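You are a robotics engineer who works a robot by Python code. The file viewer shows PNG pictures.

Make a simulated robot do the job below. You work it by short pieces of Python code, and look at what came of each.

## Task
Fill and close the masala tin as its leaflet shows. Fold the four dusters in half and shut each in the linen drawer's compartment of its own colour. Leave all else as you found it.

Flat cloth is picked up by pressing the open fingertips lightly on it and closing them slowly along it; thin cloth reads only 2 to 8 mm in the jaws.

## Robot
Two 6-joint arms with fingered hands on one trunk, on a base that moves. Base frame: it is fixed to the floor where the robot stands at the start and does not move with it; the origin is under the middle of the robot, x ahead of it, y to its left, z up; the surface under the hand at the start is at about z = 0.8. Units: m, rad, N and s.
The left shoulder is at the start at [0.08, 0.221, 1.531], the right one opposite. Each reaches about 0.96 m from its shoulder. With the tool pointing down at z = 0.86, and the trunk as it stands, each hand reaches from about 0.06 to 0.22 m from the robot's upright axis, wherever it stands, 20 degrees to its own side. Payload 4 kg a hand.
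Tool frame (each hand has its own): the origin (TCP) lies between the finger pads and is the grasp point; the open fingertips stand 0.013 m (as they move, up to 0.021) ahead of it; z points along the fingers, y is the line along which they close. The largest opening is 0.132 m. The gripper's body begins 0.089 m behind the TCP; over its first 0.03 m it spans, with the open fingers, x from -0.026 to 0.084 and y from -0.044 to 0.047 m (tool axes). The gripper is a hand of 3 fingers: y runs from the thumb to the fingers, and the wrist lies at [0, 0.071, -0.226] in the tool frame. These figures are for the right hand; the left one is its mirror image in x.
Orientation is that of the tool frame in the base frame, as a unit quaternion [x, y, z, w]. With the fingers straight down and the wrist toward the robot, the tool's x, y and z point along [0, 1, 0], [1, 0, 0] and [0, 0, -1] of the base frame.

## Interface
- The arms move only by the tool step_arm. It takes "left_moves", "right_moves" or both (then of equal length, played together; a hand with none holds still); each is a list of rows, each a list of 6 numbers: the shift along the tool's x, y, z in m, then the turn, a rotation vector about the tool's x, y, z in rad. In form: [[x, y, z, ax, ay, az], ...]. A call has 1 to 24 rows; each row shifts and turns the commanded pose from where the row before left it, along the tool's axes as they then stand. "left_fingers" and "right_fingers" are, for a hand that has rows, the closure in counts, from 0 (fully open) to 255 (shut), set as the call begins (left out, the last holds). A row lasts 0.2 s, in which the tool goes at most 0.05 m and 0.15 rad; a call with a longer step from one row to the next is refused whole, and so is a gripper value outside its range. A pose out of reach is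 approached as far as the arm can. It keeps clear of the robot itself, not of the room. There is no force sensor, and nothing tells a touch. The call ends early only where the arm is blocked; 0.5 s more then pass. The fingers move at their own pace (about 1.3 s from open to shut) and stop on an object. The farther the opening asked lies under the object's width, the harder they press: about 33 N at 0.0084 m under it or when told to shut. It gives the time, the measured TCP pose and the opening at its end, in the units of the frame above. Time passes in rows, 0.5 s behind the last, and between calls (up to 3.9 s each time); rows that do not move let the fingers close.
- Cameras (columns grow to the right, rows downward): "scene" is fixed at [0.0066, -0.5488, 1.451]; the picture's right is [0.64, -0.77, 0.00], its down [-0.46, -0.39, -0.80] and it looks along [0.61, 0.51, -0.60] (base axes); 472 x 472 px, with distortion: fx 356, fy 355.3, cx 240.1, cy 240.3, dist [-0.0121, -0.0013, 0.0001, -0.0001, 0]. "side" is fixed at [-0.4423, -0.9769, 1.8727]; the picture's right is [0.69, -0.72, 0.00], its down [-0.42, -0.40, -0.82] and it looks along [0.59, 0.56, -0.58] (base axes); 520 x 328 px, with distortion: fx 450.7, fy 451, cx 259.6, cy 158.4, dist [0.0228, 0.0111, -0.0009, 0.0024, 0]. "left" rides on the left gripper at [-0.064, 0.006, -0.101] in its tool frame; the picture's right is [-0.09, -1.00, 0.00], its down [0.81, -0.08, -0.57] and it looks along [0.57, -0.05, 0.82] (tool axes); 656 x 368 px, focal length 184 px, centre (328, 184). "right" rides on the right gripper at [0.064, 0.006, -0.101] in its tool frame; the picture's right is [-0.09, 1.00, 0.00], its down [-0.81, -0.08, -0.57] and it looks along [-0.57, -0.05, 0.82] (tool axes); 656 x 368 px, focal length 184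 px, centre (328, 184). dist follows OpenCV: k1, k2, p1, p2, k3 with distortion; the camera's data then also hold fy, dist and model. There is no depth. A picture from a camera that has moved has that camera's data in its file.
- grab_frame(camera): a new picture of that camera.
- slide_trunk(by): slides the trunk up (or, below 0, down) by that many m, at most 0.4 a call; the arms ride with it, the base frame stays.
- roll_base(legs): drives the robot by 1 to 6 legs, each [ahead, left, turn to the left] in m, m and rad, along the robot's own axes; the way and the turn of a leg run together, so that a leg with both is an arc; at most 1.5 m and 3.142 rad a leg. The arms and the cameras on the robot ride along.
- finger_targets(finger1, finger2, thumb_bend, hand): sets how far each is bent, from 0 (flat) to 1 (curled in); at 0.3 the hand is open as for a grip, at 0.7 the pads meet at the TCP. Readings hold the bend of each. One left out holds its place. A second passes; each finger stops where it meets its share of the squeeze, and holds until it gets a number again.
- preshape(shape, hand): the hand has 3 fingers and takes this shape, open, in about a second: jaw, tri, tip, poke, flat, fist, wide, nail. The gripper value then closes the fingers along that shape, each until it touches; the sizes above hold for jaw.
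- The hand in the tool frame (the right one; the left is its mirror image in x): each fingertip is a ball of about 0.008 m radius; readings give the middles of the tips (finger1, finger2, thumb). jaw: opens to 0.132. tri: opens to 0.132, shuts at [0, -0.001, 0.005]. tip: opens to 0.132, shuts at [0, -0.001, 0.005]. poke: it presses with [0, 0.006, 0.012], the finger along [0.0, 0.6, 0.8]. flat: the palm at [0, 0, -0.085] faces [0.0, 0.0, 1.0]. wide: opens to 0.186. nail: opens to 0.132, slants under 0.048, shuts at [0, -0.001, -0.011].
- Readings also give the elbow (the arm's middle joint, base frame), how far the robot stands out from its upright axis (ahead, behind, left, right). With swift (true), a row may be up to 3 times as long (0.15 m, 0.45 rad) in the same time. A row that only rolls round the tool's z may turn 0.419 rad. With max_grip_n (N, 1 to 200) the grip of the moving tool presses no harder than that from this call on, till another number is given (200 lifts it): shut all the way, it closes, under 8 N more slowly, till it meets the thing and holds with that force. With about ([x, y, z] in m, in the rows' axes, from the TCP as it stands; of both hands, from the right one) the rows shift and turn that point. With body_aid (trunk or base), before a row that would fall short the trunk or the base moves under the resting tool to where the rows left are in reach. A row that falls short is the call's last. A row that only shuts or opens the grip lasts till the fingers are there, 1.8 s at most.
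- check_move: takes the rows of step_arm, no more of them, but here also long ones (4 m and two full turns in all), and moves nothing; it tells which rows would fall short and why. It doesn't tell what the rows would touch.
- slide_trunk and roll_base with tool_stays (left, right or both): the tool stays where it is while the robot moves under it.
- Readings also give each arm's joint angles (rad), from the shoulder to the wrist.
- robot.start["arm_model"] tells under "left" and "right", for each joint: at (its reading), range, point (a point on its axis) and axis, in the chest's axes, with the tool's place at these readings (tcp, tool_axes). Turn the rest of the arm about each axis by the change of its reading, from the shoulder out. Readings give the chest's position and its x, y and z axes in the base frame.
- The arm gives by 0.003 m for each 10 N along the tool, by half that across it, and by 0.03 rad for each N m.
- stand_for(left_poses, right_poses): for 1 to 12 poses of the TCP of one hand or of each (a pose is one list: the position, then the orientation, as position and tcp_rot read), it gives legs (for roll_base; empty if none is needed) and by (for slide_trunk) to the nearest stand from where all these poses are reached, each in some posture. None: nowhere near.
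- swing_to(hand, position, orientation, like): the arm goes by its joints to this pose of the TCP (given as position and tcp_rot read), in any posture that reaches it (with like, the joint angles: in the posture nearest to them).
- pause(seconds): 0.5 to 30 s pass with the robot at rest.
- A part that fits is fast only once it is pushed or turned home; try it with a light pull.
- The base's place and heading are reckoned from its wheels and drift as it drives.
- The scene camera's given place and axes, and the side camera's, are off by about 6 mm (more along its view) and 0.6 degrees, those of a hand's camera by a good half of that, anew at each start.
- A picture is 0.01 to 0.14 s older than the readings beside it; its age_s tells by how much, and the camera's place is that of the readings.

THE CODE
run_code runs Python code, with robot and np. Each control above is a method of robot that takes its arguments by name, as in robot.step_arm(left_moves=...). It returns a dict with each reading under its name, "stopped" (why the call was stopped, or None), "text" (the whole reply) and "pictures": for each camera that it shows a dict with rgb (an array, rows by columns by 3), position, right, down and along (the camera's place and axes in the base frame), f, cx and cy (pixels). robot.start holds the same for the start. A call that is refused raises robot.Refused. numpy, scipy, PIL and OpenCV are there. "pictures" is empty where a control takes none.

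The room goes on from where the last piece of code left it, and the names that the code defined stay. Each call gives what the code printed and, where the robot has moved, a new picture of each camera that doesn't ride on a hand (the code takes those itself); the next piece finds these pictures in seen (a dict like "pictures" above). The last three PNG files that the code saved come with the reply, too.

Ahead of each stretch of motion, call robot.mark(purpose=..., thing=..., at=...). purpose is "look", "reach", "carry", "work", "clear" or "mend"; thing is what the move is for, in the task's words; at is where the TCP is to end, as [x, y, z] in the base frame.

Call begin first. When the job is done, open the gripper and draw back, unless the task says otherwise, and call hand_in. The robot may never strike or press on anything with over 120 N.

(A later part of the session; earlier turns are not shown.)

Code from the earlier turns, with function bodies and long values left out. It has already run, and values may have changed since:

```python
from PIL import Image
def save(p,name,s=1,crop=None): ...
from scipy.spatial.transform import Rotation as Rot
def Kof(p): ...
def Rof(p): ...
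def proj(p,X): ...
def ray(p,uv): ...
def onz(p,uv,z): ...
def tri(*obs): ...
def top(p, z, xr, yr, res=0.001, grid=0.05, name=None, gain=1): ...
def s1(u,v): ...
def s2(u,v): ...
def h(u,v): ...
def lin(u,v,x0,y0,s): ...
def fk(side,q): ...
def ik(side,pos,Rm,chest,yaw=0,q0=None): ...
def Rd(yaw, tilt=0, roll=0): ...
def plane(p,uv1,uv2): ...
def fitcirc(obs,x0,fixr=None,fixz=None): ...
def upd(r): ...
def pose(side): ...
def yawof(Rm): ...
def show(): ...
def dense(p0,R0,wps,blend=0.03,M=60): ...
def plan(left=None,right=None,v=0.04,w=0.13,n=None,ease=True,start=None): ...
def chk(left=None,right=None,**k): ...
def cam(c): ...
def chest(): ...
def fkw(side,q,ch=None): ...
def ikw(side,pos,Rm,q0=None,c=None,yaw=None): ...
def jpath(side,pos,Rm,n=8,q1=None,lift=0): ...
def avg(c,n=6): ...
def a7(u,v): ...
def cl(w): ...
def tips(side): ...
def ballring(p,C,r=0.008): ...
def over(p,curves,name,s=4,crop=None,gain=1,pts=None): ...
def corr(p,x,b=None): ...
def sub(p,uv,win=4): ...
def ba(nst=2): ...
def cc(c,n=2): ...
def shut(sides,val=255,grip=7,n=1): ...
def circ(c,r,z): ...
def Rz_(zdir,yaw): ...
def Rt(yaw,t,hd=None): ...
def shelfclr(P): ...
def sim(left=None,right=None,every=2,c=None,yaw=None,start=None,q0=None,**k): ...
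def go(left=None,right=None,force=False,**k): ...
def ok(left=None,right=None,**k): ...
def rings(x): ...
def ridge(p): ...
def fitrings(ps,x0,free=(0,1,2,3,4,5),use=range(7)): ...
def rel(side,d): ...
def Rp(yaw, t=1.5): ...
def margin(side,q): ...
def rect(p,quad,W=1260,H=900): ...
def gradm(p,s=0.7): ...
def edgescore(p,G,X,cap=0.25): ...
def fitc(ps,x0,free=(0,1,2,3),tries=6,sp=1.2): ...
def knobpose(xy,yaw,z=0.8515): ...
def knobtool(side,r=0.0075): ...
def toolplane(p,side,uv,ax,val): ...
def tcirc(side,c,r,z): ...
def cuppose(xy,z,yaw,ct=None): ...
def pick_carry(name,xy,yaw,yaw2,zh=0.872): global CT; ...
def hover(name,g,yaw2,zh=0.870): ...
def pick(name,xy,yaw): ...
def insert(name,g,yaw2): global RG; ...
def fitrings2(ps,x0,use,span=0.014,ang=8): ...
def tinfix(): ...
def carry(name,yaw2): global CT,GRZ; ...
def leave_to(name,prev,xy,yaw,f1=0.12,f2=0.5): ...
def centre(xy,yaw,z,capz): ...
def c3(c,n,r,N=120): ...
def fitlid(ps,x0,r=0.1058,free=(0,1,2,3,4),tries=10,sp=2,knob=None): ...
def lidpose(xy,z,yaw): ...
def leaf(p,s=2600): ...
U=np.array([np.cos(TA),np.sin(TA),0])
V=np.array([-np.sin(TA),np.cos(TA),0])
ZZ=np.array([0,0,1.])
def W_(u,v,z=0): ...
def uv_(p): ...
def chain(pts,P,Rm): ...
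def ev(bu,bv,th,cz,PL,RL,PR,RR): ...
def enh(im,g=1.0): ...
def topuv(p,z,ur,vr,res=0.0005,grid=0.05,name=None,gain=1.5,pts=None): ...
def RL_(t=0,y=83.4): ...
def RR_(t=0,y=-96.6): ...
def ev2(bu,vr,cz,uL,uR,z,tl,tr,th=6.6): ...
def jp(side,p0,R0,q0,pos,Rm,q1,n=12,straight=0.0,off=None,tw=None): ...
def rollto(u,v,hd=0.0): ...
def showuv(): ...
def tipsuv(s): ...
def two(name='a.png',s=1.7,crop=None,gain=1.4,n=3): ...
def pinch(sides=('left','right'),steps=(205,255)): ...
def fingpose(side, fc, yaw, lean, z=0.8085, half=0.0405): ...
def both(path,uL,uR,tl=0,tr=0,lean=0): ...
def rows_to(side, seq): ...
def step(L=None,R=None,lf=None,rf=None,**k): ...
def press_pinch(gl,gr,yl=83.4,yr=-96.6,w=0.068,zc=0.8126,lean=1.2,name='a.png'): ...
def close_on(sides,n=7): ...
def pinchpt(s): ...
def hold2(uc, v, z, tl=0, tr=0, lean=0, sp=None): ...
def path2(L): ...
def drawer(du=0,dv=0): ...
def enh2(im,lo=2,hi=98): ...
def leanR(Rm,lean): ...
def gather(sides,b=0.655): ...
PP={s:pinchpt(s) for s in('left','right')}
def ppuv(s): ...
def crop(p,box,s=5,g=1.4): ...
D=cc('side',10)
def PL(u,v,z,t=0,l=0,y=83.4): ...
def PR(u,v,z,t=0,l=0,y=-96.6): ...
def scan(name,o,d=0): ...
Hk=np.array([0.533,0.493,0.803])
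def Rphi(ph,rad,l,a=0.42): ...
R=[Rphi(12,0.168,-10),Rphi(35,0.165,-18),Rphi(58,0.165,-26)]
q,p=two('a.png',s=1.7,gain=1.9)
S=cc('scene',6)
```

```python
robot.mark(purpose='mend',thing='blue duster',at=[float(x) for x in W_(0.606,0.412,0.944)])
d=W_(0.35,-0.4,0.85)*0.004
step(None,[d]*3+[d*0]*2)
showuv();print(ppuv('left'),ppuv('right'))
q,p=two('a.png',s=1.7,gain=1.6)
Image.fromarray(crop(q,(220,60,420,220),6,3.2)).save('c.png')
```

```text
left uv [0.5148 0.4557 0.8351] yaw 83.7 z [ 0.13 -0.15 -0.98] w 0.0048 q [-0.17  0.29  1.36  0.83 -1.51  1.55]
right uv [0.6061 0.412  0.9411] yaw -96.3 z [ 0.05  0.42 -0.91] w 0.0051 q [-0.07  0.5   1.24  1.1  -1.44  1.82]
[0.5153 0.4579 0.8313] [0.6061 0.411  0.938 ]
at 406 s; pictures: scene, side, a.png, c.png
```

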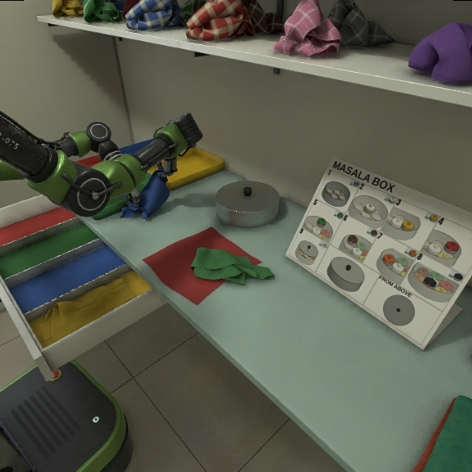

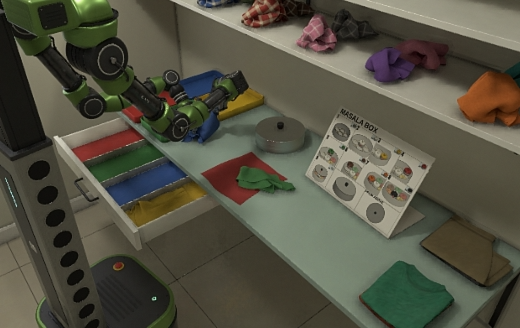

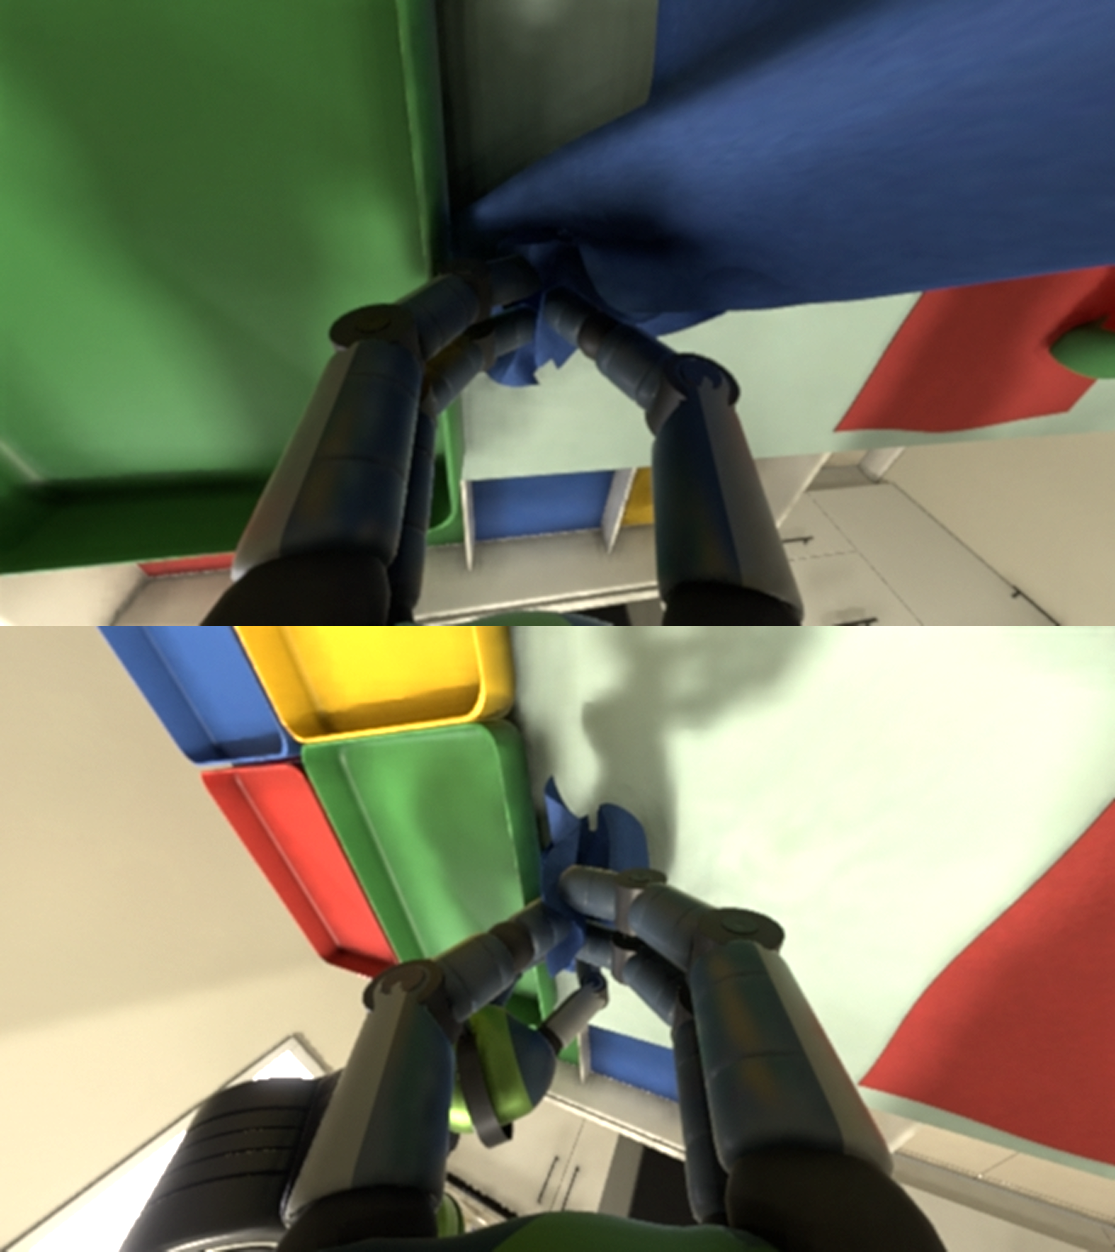

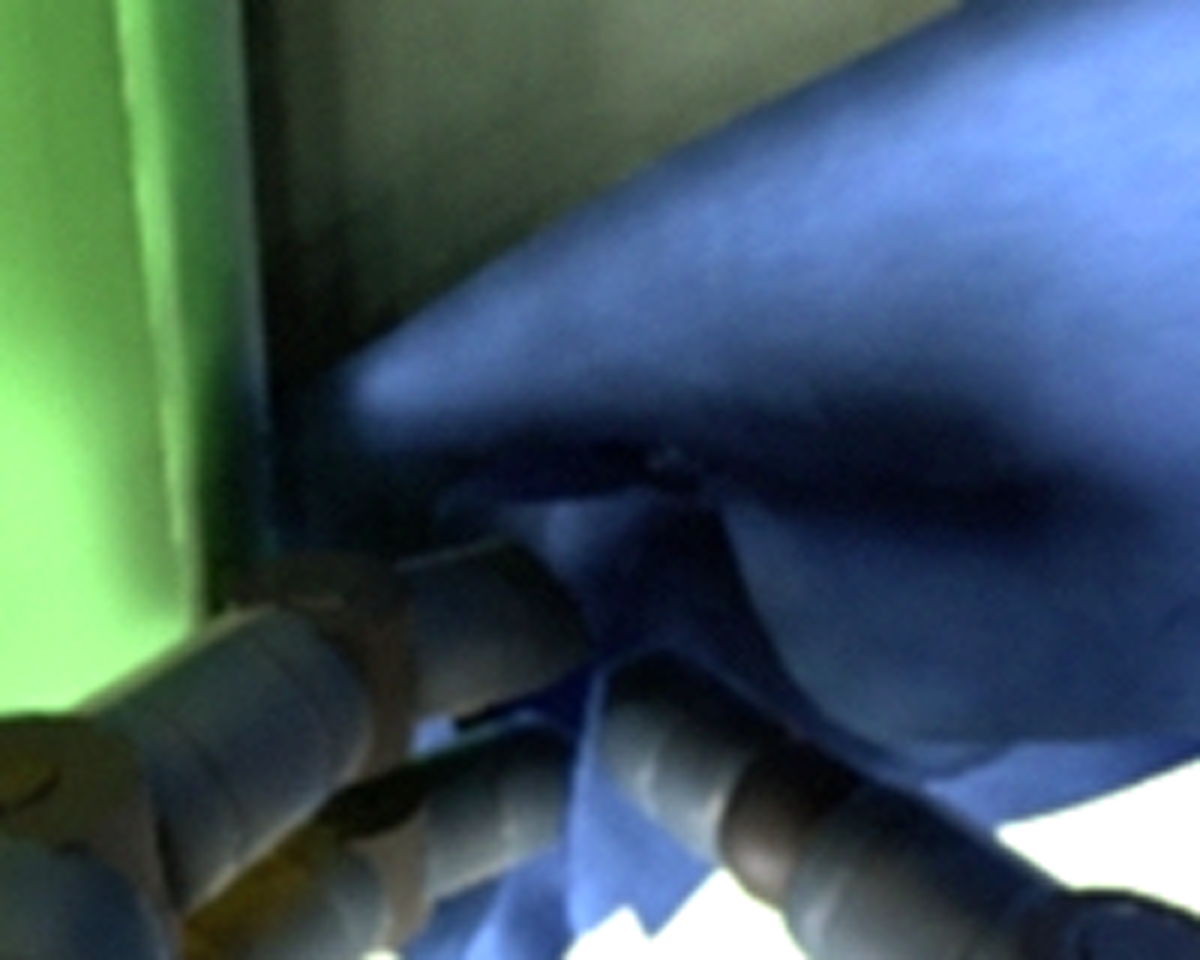

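```python
robot.mark(purpose='mend',thing='blue duster',at=[float(x) for x in W_(0.609,0.408,0.95)])
d=W_(0.3,-0.4,0.87)*0.0035
step(None,[d]*3+[d*0]*2)
showuv();print(ppuv('left'),ppuv('right'))
q,p=two('a.png',s=1.7,gain=1.6)
Image.fromarray(crop(q,(220,60,420,220),6,3.2)).save('c.png')
```

```text
left uv [0.5132 0.4561 0.8368] yaw 83.7 z [ 0.13 -0.15 -0.98] w 0.0048 q [-0.17  0.29  1.37  0.83 -1.51  1.55]
right uv [0.6078 0.409  0.9477] yaw -96.3 z [ 0.05  0.42 -0.91] w 0.0045 q [-0.07  0.51  1.25  1.1  -1.45  1.83]
[0.5137 0.4584 0.833 ] [0.6078 0.408  0.9446]
at 407 s; pictures: scene, side, a.png, c.png
```

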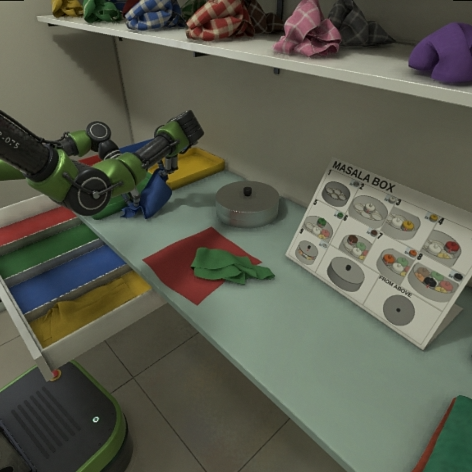

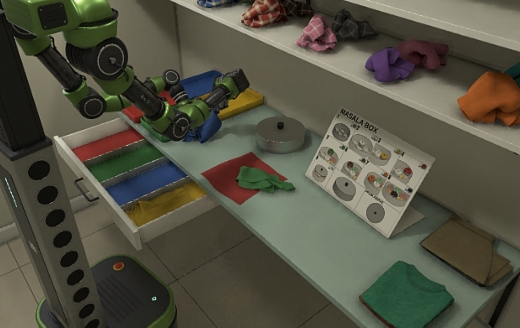

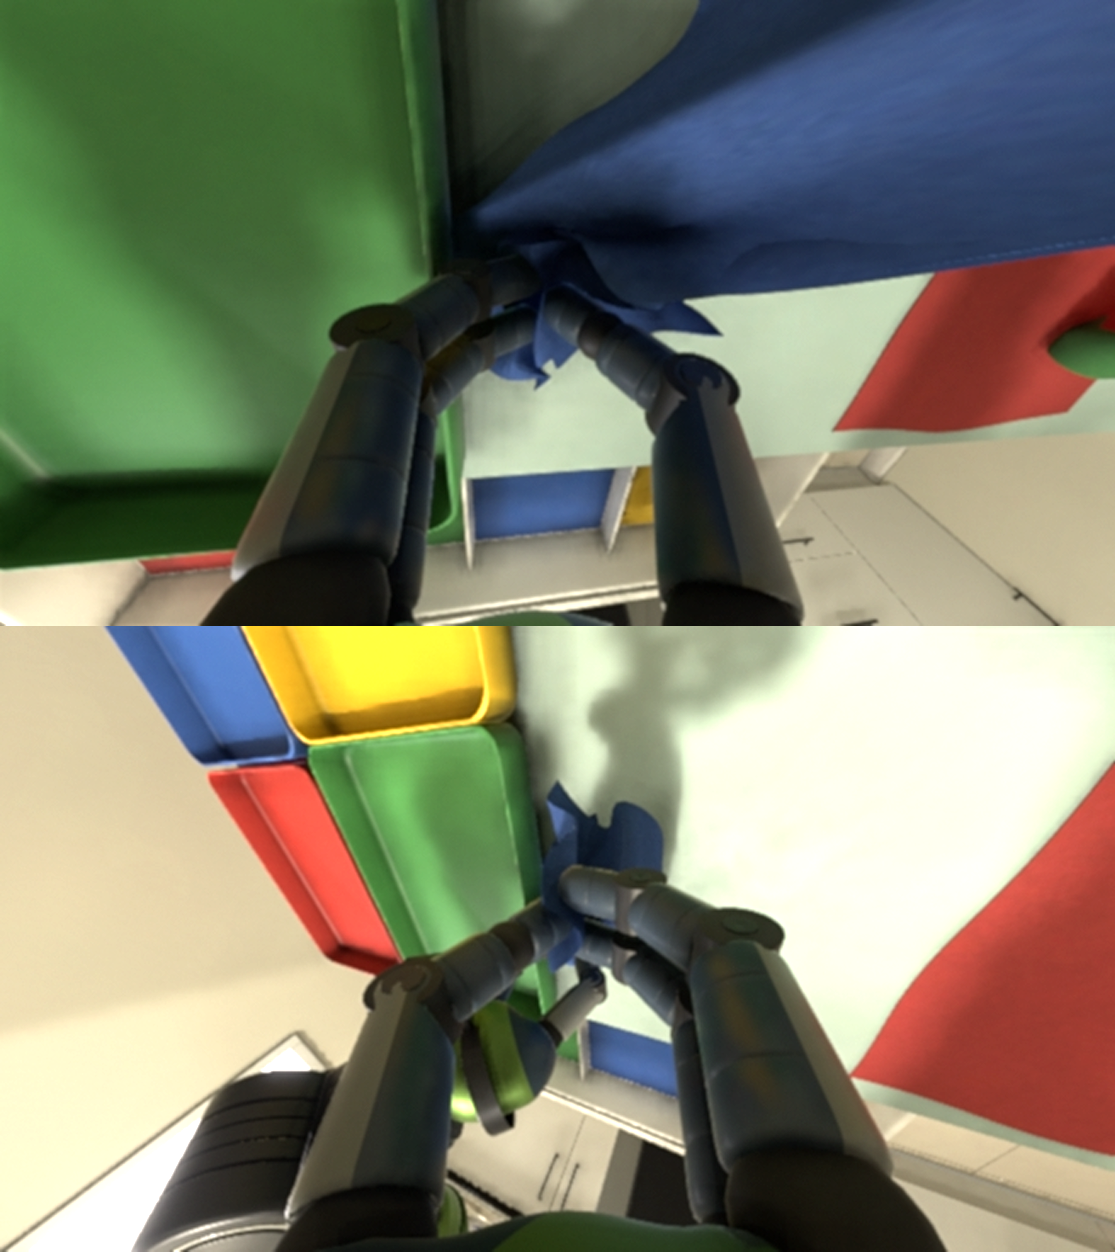

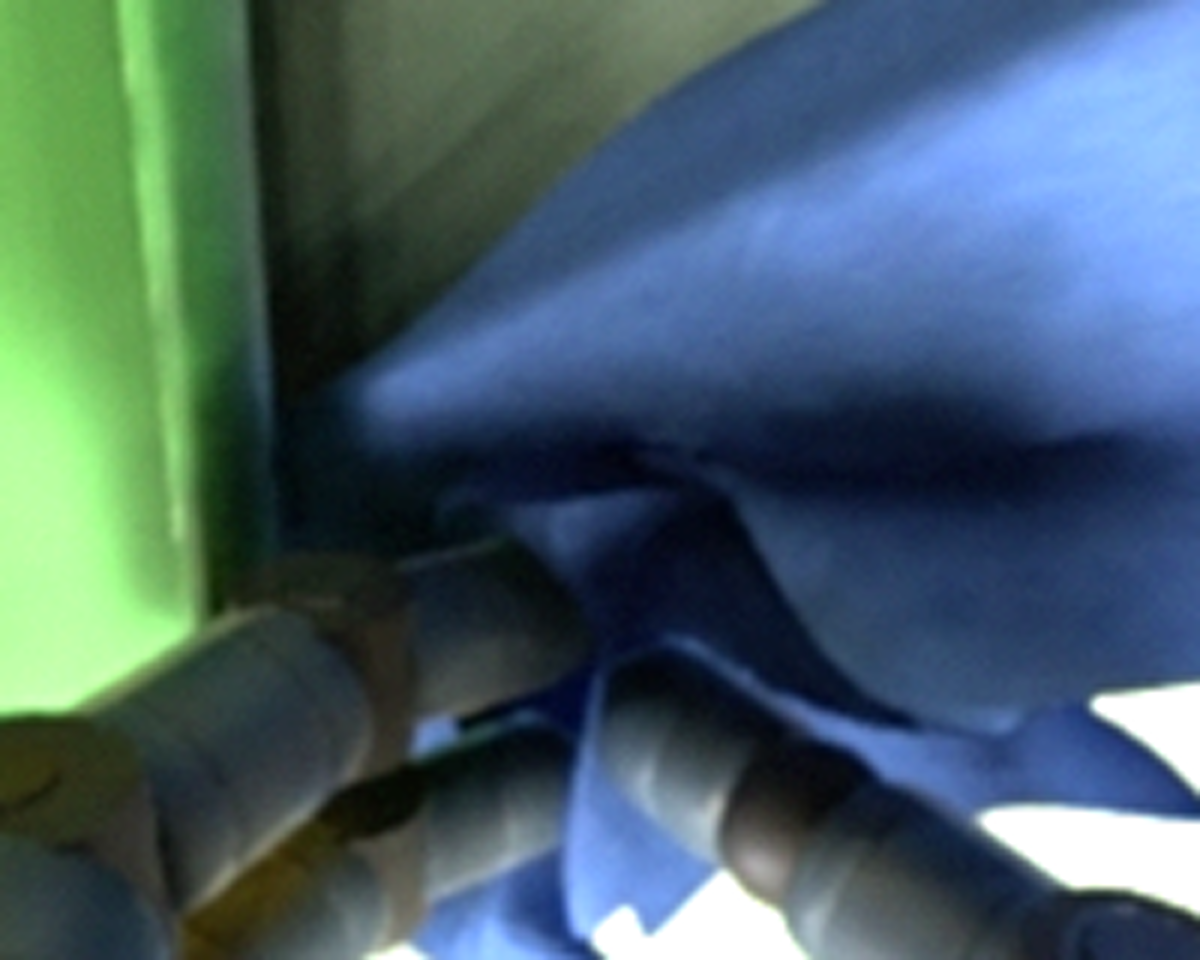

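```python
for s in('left','right'): PP[s]=pinchpt(s)
print(PP)
L=[PL(0.512,0.456,0.833,8,8),PL(0.49,0.44,0.862,5,5),PL(0.442,0.452,0.897),PL(0.44,0.42,0.868),PL(0.44,0.395,0.838),PL(0.44,0.386,0.823)]
R=[PR(0.607,0.418,0.928,0,-22),PR(0.615,0.43,0.915,0,-12),PR(0.619,0.452,0.897),PR(0.619,0.42,0.868),PR(0.619,0.393,0.838),PR(0.619,0.38,0.823)]
print(ok(L,R,v=0.016))
robot.mark(purpose='mend',thing='blue duster',at=[float(x) for x in L[-1][0]])
go(L,R,v=0.016)
showuv();print(ppuv('left'),ppuv('right'))
q,p=two('a.png',s=1.7,gain=1.6)
S=cc('scene',6)
Image.fromarray(crop(S,(55,150,215,260),7,1.7)).save('b.png')
```

```text
{'left': array([0.    , 0.0027, 0.0035]), 'right': array([0.    , 0.0022, 0.0024])}
every row is in reach
left 16 rows; at [0.4811 0.3278 0.8259] err mm [-0.  -2.4 -0.6] deg 0.6 w 0.0053
right 16 rows; at [0.6607 0.3064 0.832 ] err mm [ 1.9 -2.1  6.6] deg 0.5 w 0.0042
left uv [0.4402 0.3809 0.8259] yaw 83.2 z [-0.   -0.01 -1.  ] w 0.0053 q [-0.39  0.21  1.48  0.69 -1.52  1.82]
right uv [0.6211 0.3803 0.832 ] yaw -96.7 z [ 0.    0.01 -1.  ] w 0.0042 q [-0.16  0.63  0.86  0.69 -1.3   1.76]
[0.4402 0.385  0.8221] [0.6211 0.3779 0.8293]
at 411 s; pictures: scene, side, a.png, b.png
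```

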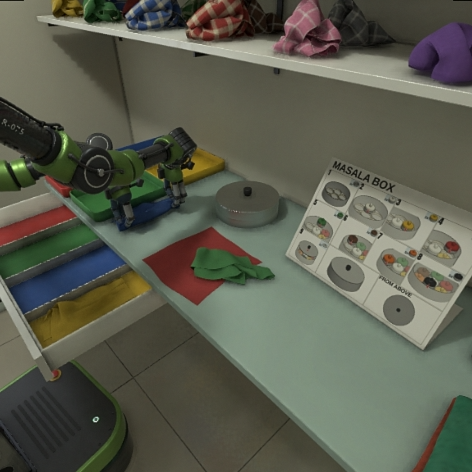

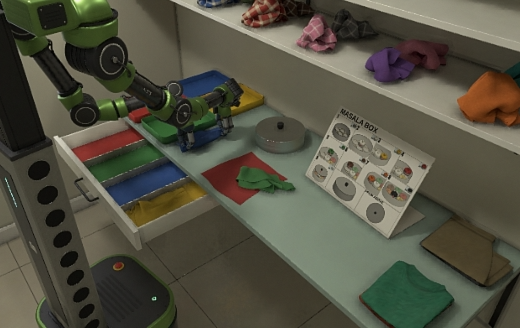

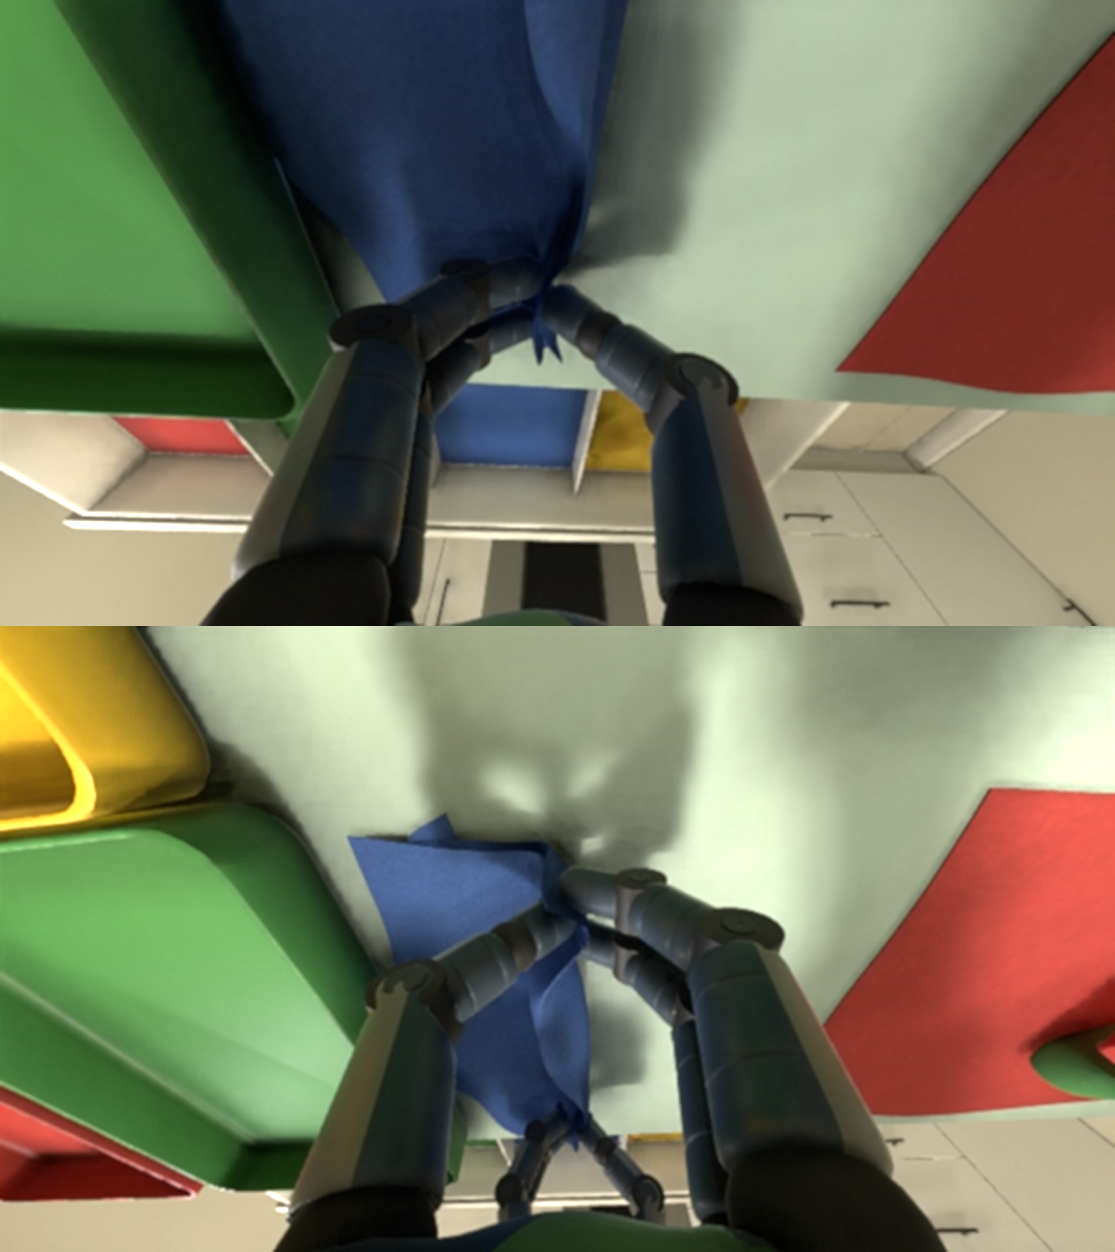

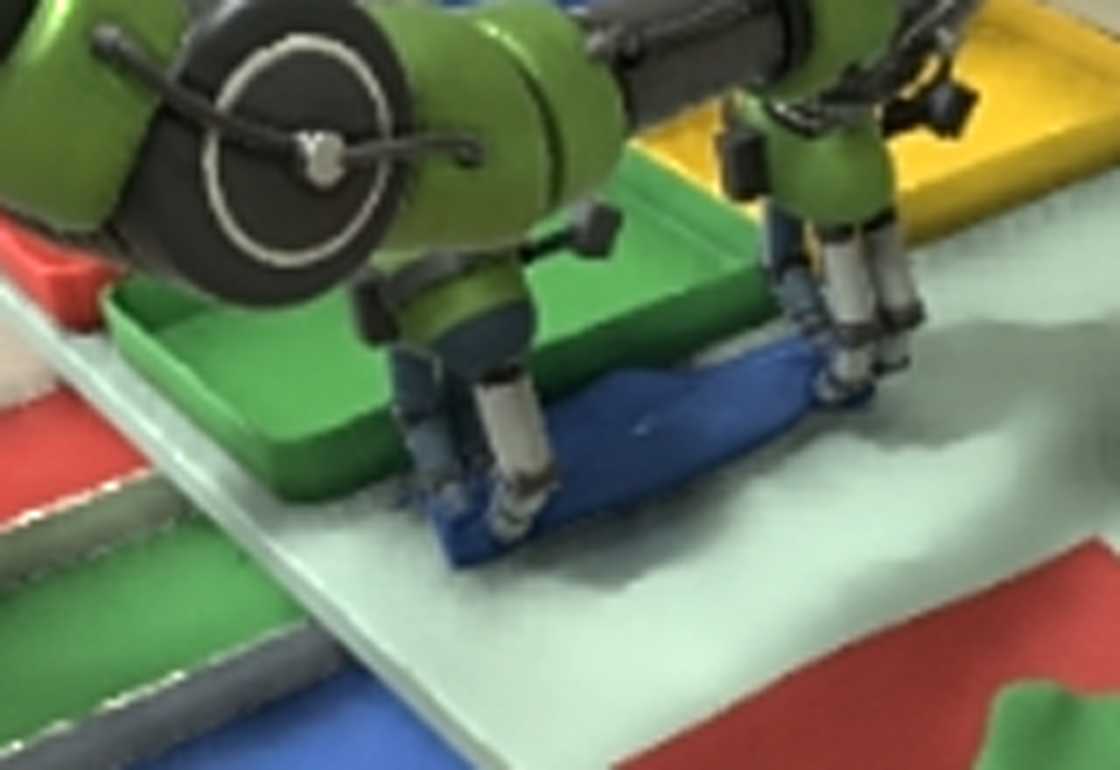

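```python
q,p=cc('left',12),cc('right',12)
def gam(im,g=0.55): return (255*(im.astype(float)/255)**g).astype(np.uint8)
Image.fromarray(gam(crop(q,(60,0,260,200),6,1.6),0.6)).save('a.png')
im1=gam(topuv(q,0.803,(0.36,0.66),(0.34,0.56),res=0.0004,gain=1.3,grid=0.02),0.7)
im2=gam(topuv(p,0.803,(0.36,0.66),(0.34,0.56),res=0.0004,gain=1.1,grid=0.02),0.7)
Image.fromarray(np.hstack([im1,im2])).save('b.png')
for px in [(60,5),(170,200),(285,395)]:
    print('rim',uv_(onz(q,(px[0]/1.7,px[1]/1.7),0.84)))
for px in [(212,866-626),(340,1030-626)]:
    print('R rim',uv_(onz(p,(px[0]/1.7,px[1]/1.7),0.84)))
```

```text
rim [0.5118 0.4816 0.84  ]
rim [0.4749 0.4833 0.84  ]
rim [0.3982 0.485  0.84  ]
R rim [0.6538 0.4846 0.84  ]
R rim [0.5762 0.4831 0.84  ]
at 411 s; pictures: a.png, b.png
```

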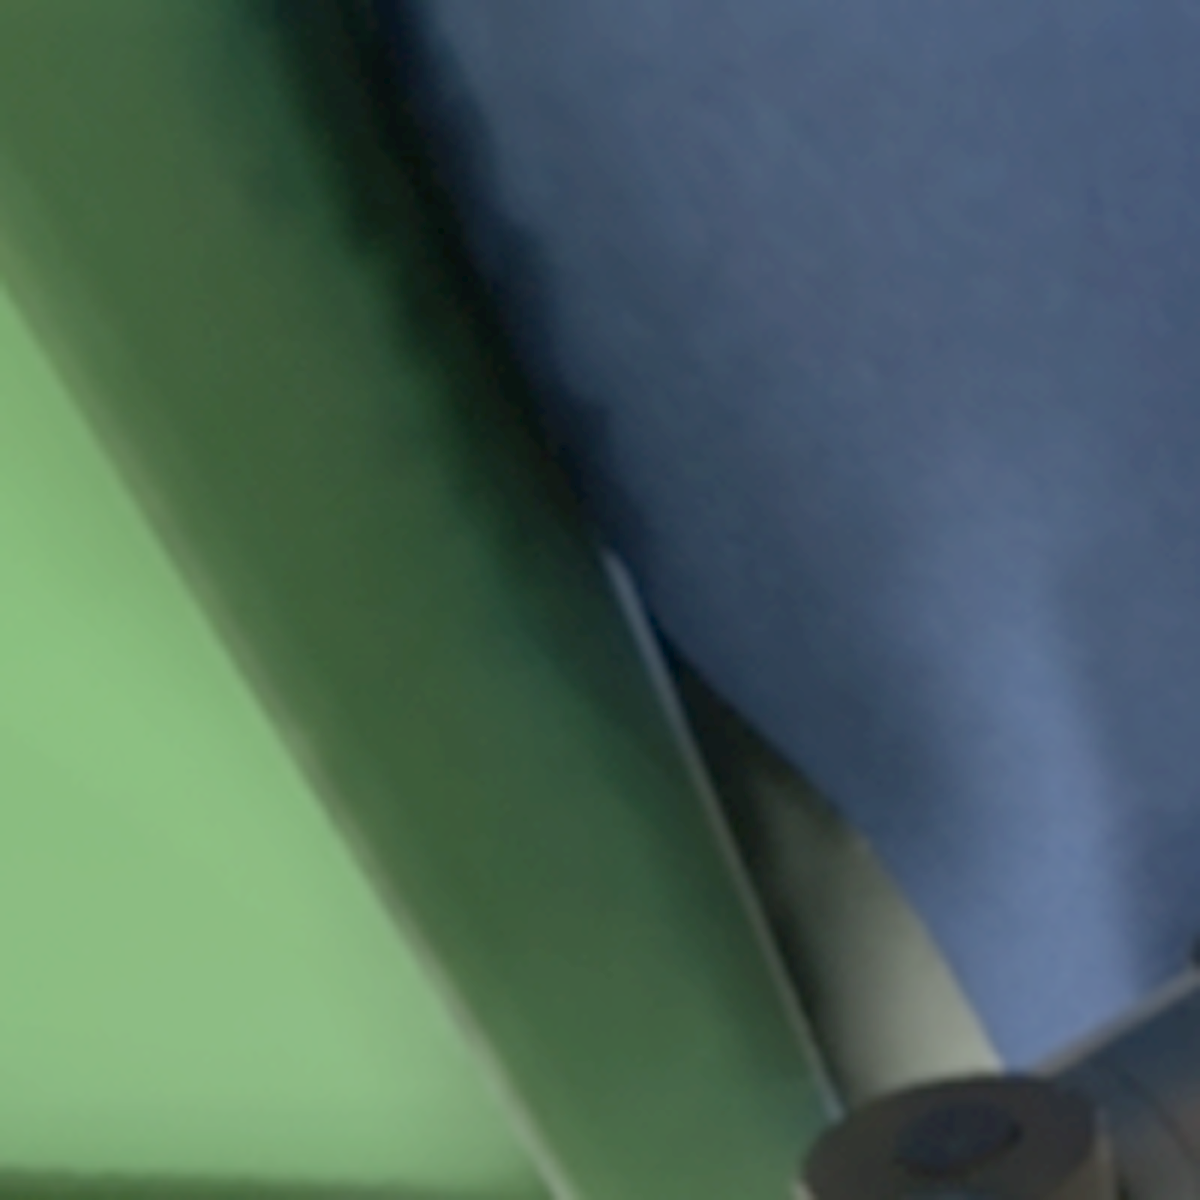

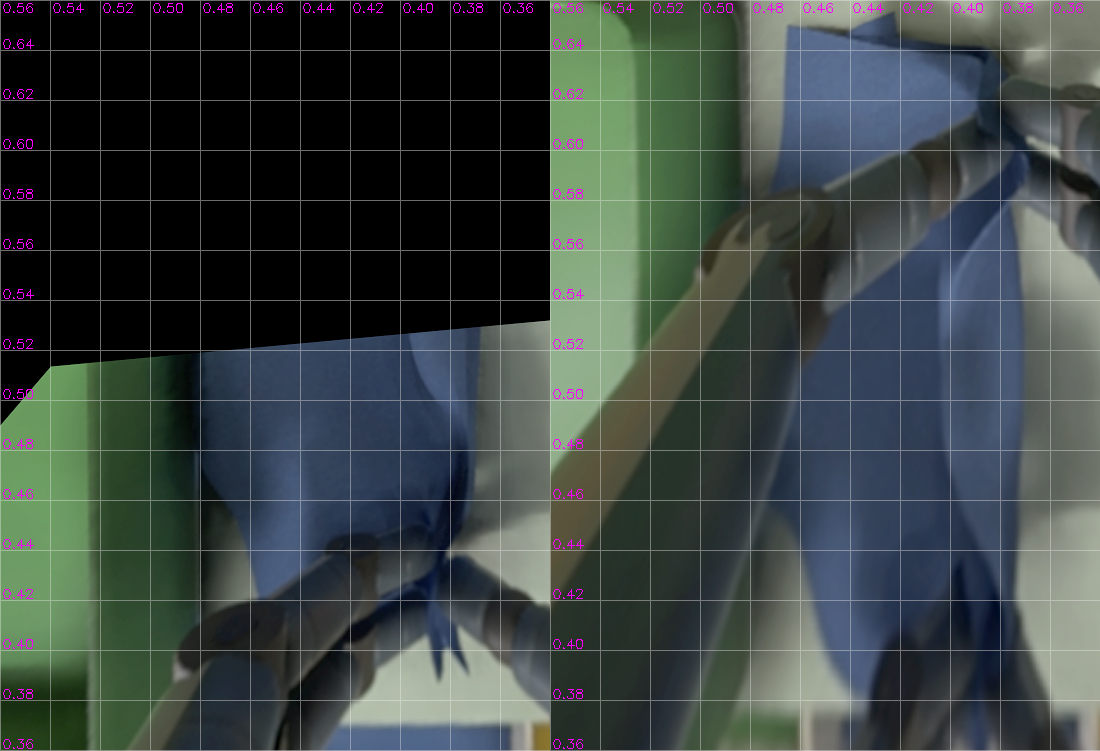

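```python
robot.mark(purpose='mend',thing='green tray',at=[float(x) for x in W_(0.465,0.484,0.868)])
Rl=RL_(0)
go([(W_(0.44,0.381,0.827),Rl),(W_(0.44,0.381,0.835),Rl),(W_(0.443,0.39,0.87),Rl),(W_(0.458,0.45,0.885),leanR(Rl,6)),(W_(0.465,0.484,0.868),leanR(Rl,10))],None,lf=cl(0.036),v=0.012)
showuv()
q,p=cc('left',8),cc('right',8)
Image.fromarray(np.vstack([gam(crop(q,(0,0,656,368),1.7,1.5),0.75),crop(p,(0,0,656,368),1.7,1.3)])).save('a.png')
im1=gam(topuv(q,0.803,(0.36,0.60),(0.34,0.58),res=0.0003,gain=1.5,grid=0.02),0.7)
Image.fromarray(im1).save('b.png')
```

```text
left 14 rows; at [0.5183 0.4311 0.8651] err mm [ 0.8  3.8 -2.9] deg 0.4 w 0.0378
left uv [0.4653 0.4878 0.8651] yaw 83.3 z [-0.02 -0.17 -0.99] w 0.0378 q [-0.09  0.25  1.51  0.88 -1.75  1.67]
right uv [0.6216 0.3806 0.8316] yaw -96.7 z [ 0.    0.01 -1.  ] w 0.0042 q [-0.16  0.62  0.87  0.69 -1.3   1.76]
at 414 s; pictures: scene, side, a.png, b.png
```

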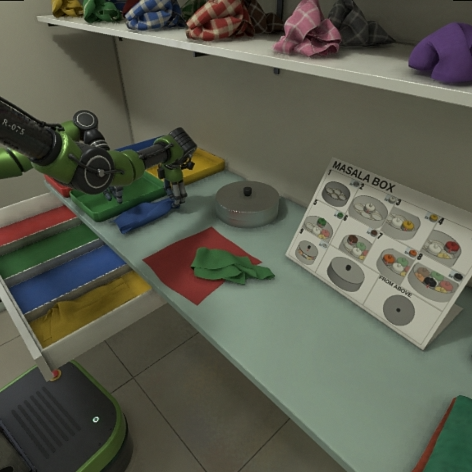

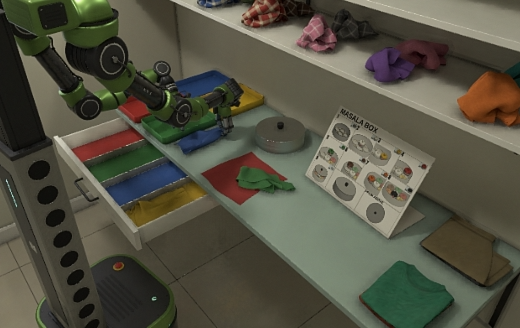

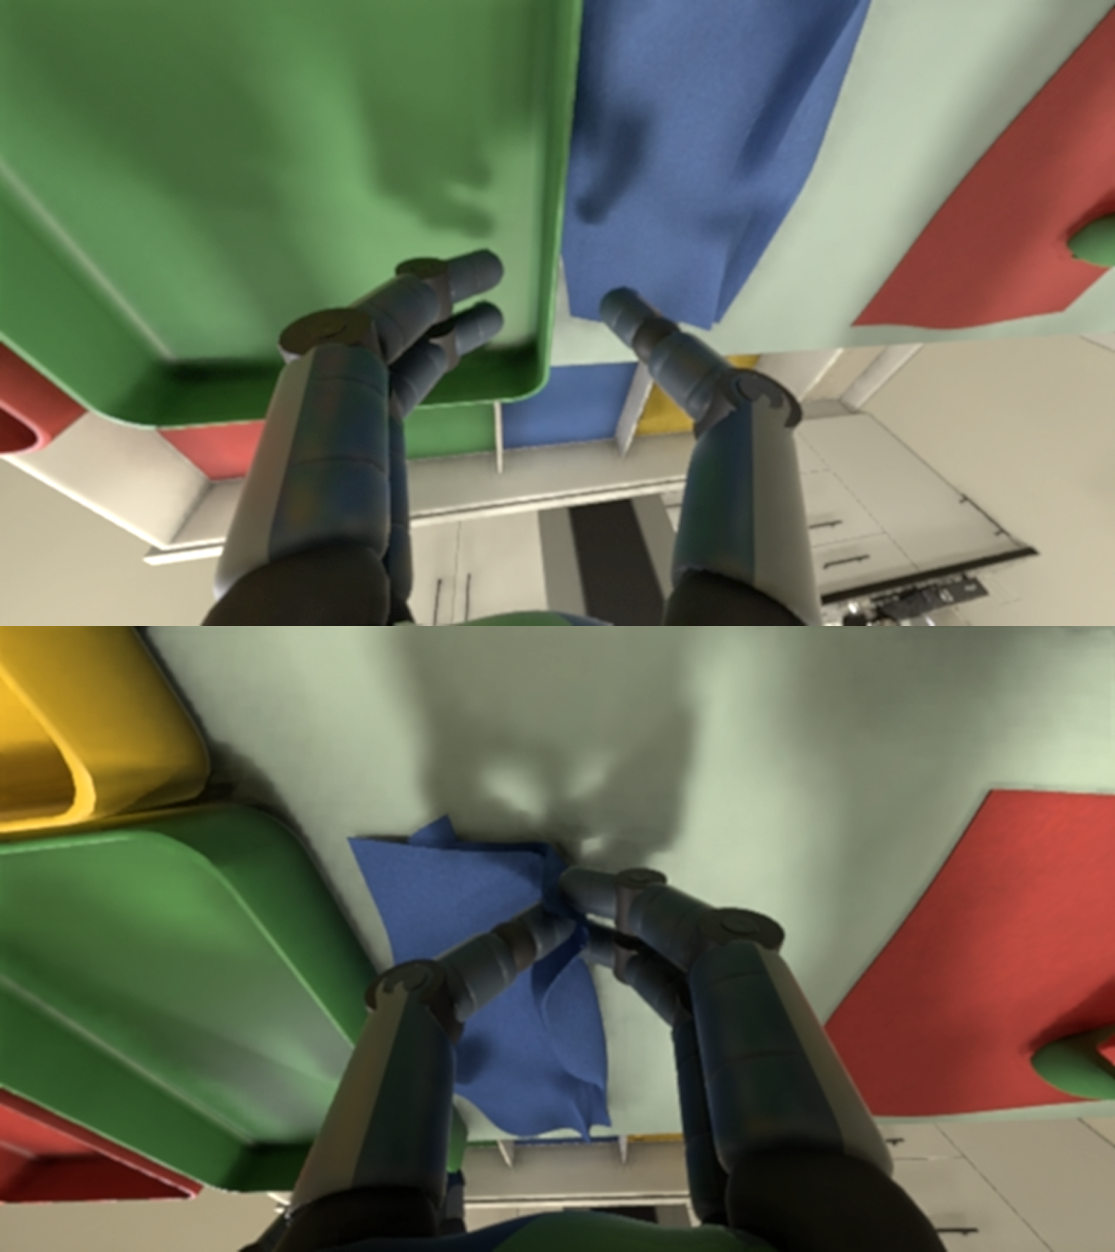

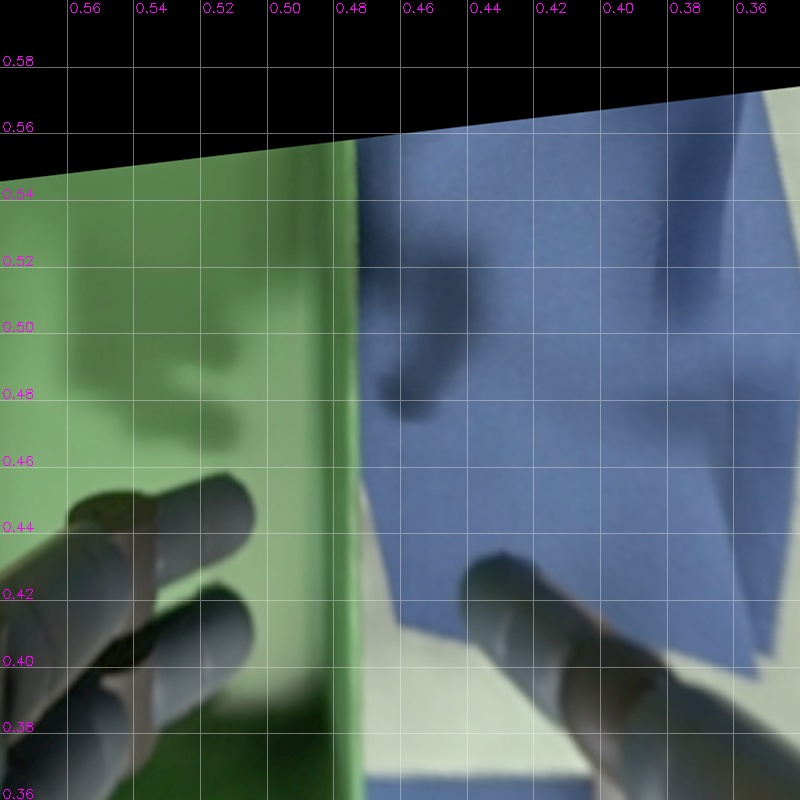

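```python
robot.mark(purpose='mend',thing='green tray',at=[float(x) for x in W_(0.46,0.482,0.827)])
go([(W_(0.461,0.482,0.845),RL_(0)),(W_(0.46,0.482,0.827),RL_(0))],None,lf=cl(0.028),v=0.014)
close_on(['left'],n=3)
print(ppuv('left'))
P0w,R0w=pose('left')
def tiltpose(ang,shift=W_(0,0,0),P=None):
    P0_,R0_=P if P is not None else (P0w,R0w)
    c=W_(0.46,0.688,0.80);Rr=Rot.from_rotvec(-U*np.radians(ang)).as_matrix()
    return (c+Rr@(P0_-c)+shift,Rr@R0_)
print(uv_(tiltpose(8)[0]))
```

```text
left 5 rows; at [0.5121 0.4261 0.8271] err mm [-0.3  0.2  0.1] deg 0.4 w 0.0281
left t 417.7 w 0.0005 z 0.8269 [[-0.0119, 0.0076, 0.0049], [0.0123, 0.0068, 0.0041], [0.0015, -0.0064, 0.0022]]
[0.4599 0.4823 0.8232]
[0.4599 0.4877 0.8553]
at 418 s; pictures: scene, side
```

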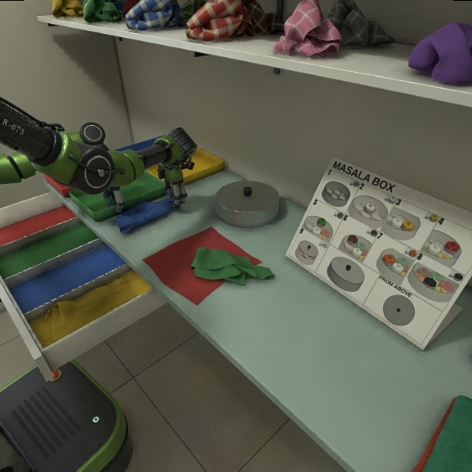

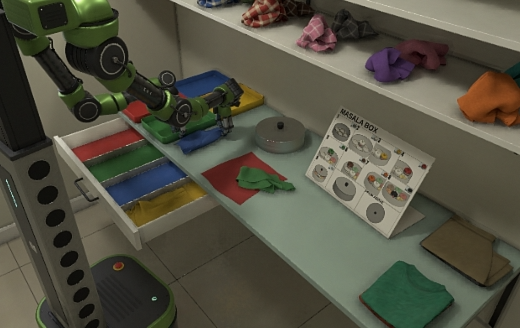

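```python
robot.mark(purpose='mend',thing='green tray',at=[float(x) for x in tiltpose(9)[0]])
go([tiltpose(4.5),tiltpose(9)],None,v=0.008)
showuv()
q,p=cc('left',8),cc('right',8)
Image.fromarray(np.vstack([gam(crop(q,(0,0,656,368),1.7,1.5),0.75),crop(p,(0,0,656,368),1.7,1.3)])).save('a.png')
S=cc('scene',10)
Image.fromarray(gam(crop(S,(55,160,205,250),7,1.7),0.8)).save('b.png')
```

```text
left 6 rows; at [0.5119 0.4326 0.8582] err mm [-1.1 -0.  -0.6] deg 0.3 w 0.0005
left uv [0.4588 0.4886 0.8582] yaw 83.2 z [-0.02 -0.16 -0.99] w 0.0005 q [-0.09  0.23  1.51  0.87 -1.74  1.66]
right uv [0.6215 0.3805 0.8316] yaw -96.7 z [ 0.    0.01 -1.  ] w 0.0042 q [-0.16  0.62  0.87  0.69 -1.3   1.76]
at 419 s; pictures: scene, side, a.png, b.png
```

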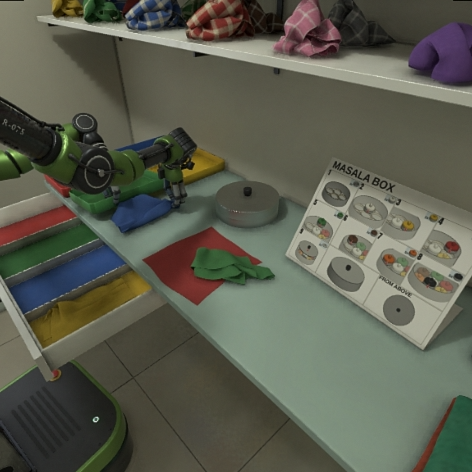

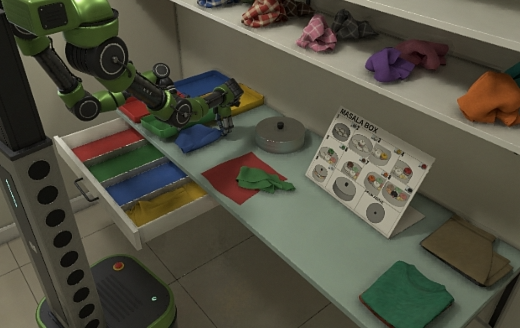

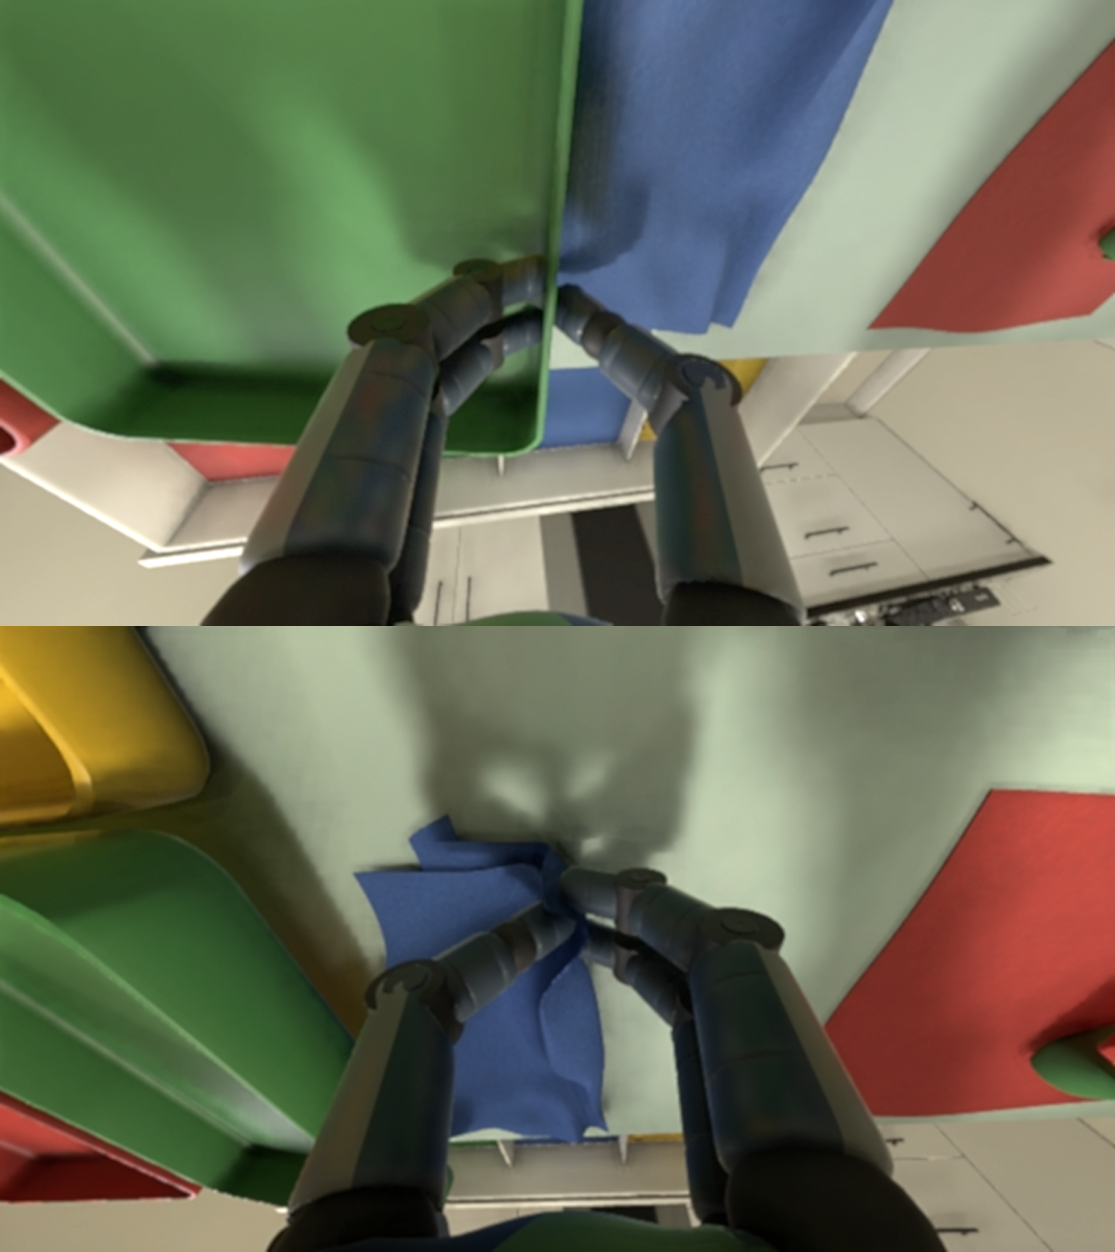

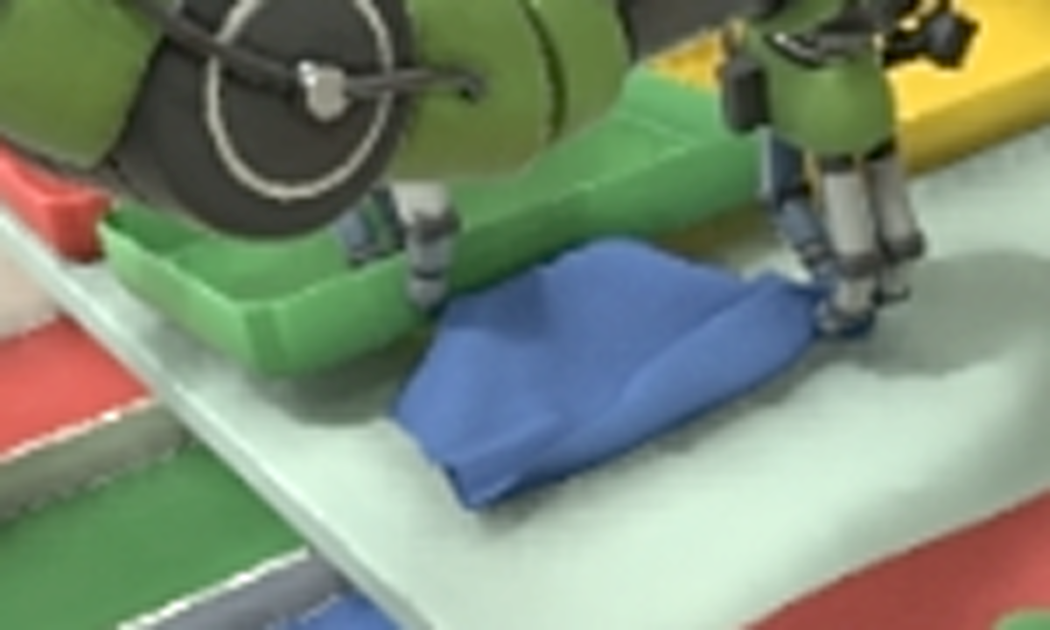

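```python
def onplane(p,px,x0,n):
    o=np.array(p['position']);d=ray(p,px)
    d=d[1] if isinstance(d,tuple) else d
    t=((x0-o)@n)/(d@n);return o+t*d
Rr=Rot.from_rotvec(-U*np.radians(9)).as_matrix();c=W_(0.46,0.688,0.80)
x0=c+Rr@(W_(0.46,0.483,0.80)-c);n=Rr@V;up=Rr@ZZ
for pxx in [(440,305),(500,280),(560,262),(590,243),(620,238),(650,245),(680,256),(290,375),(400,340),(720,220),(280,312),(560,200)]:
    X=onplane(S,(55+pxx[0]/7-0.43,160+pxx[1]/7-0.43),x0,n);print(pxx,uv_(X).round(3),'h',round((X-x0)@up,4))
S=cc('scene',25)
Image.fromarray(gam(crop(S,(108,180,168,215),18,1.9),0.8)).save('b.png')
D=cc('side',25)
Image.fromarray(gam(crop(D,(165,110,235,160),15,1.9),0.8)).save('c.png')
Image.fromarray(gam(crop(p,(150,180,330,330),6,1.6),0.8)).save('a.png')
```

```text
Traceback (most recent call last):
  File "code175", line 8, in <module>
    X=onplane(S,(55+pxx[0]/7-0.43,160+pxx[1]/7-0.43),x0,n);print(pxx,uv_(X).round(3),'h',round((X-x0)@up,4))
                                                                     ~~~^^^
  File "code101", line 5, in uv_
    def uv_(p): p=np.array(p,float);return np.array([p[0]*U[0]+p[1]*U[1],p[0]*V[0]+p[1]*V[1]]+([p[2]] if len(p)>2 else []))
                                                               ~^^^
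IndexError: index 1 is out of bounds for axis 0 with size 1
at 419 s; pictures: none, as the robot has not moved
```

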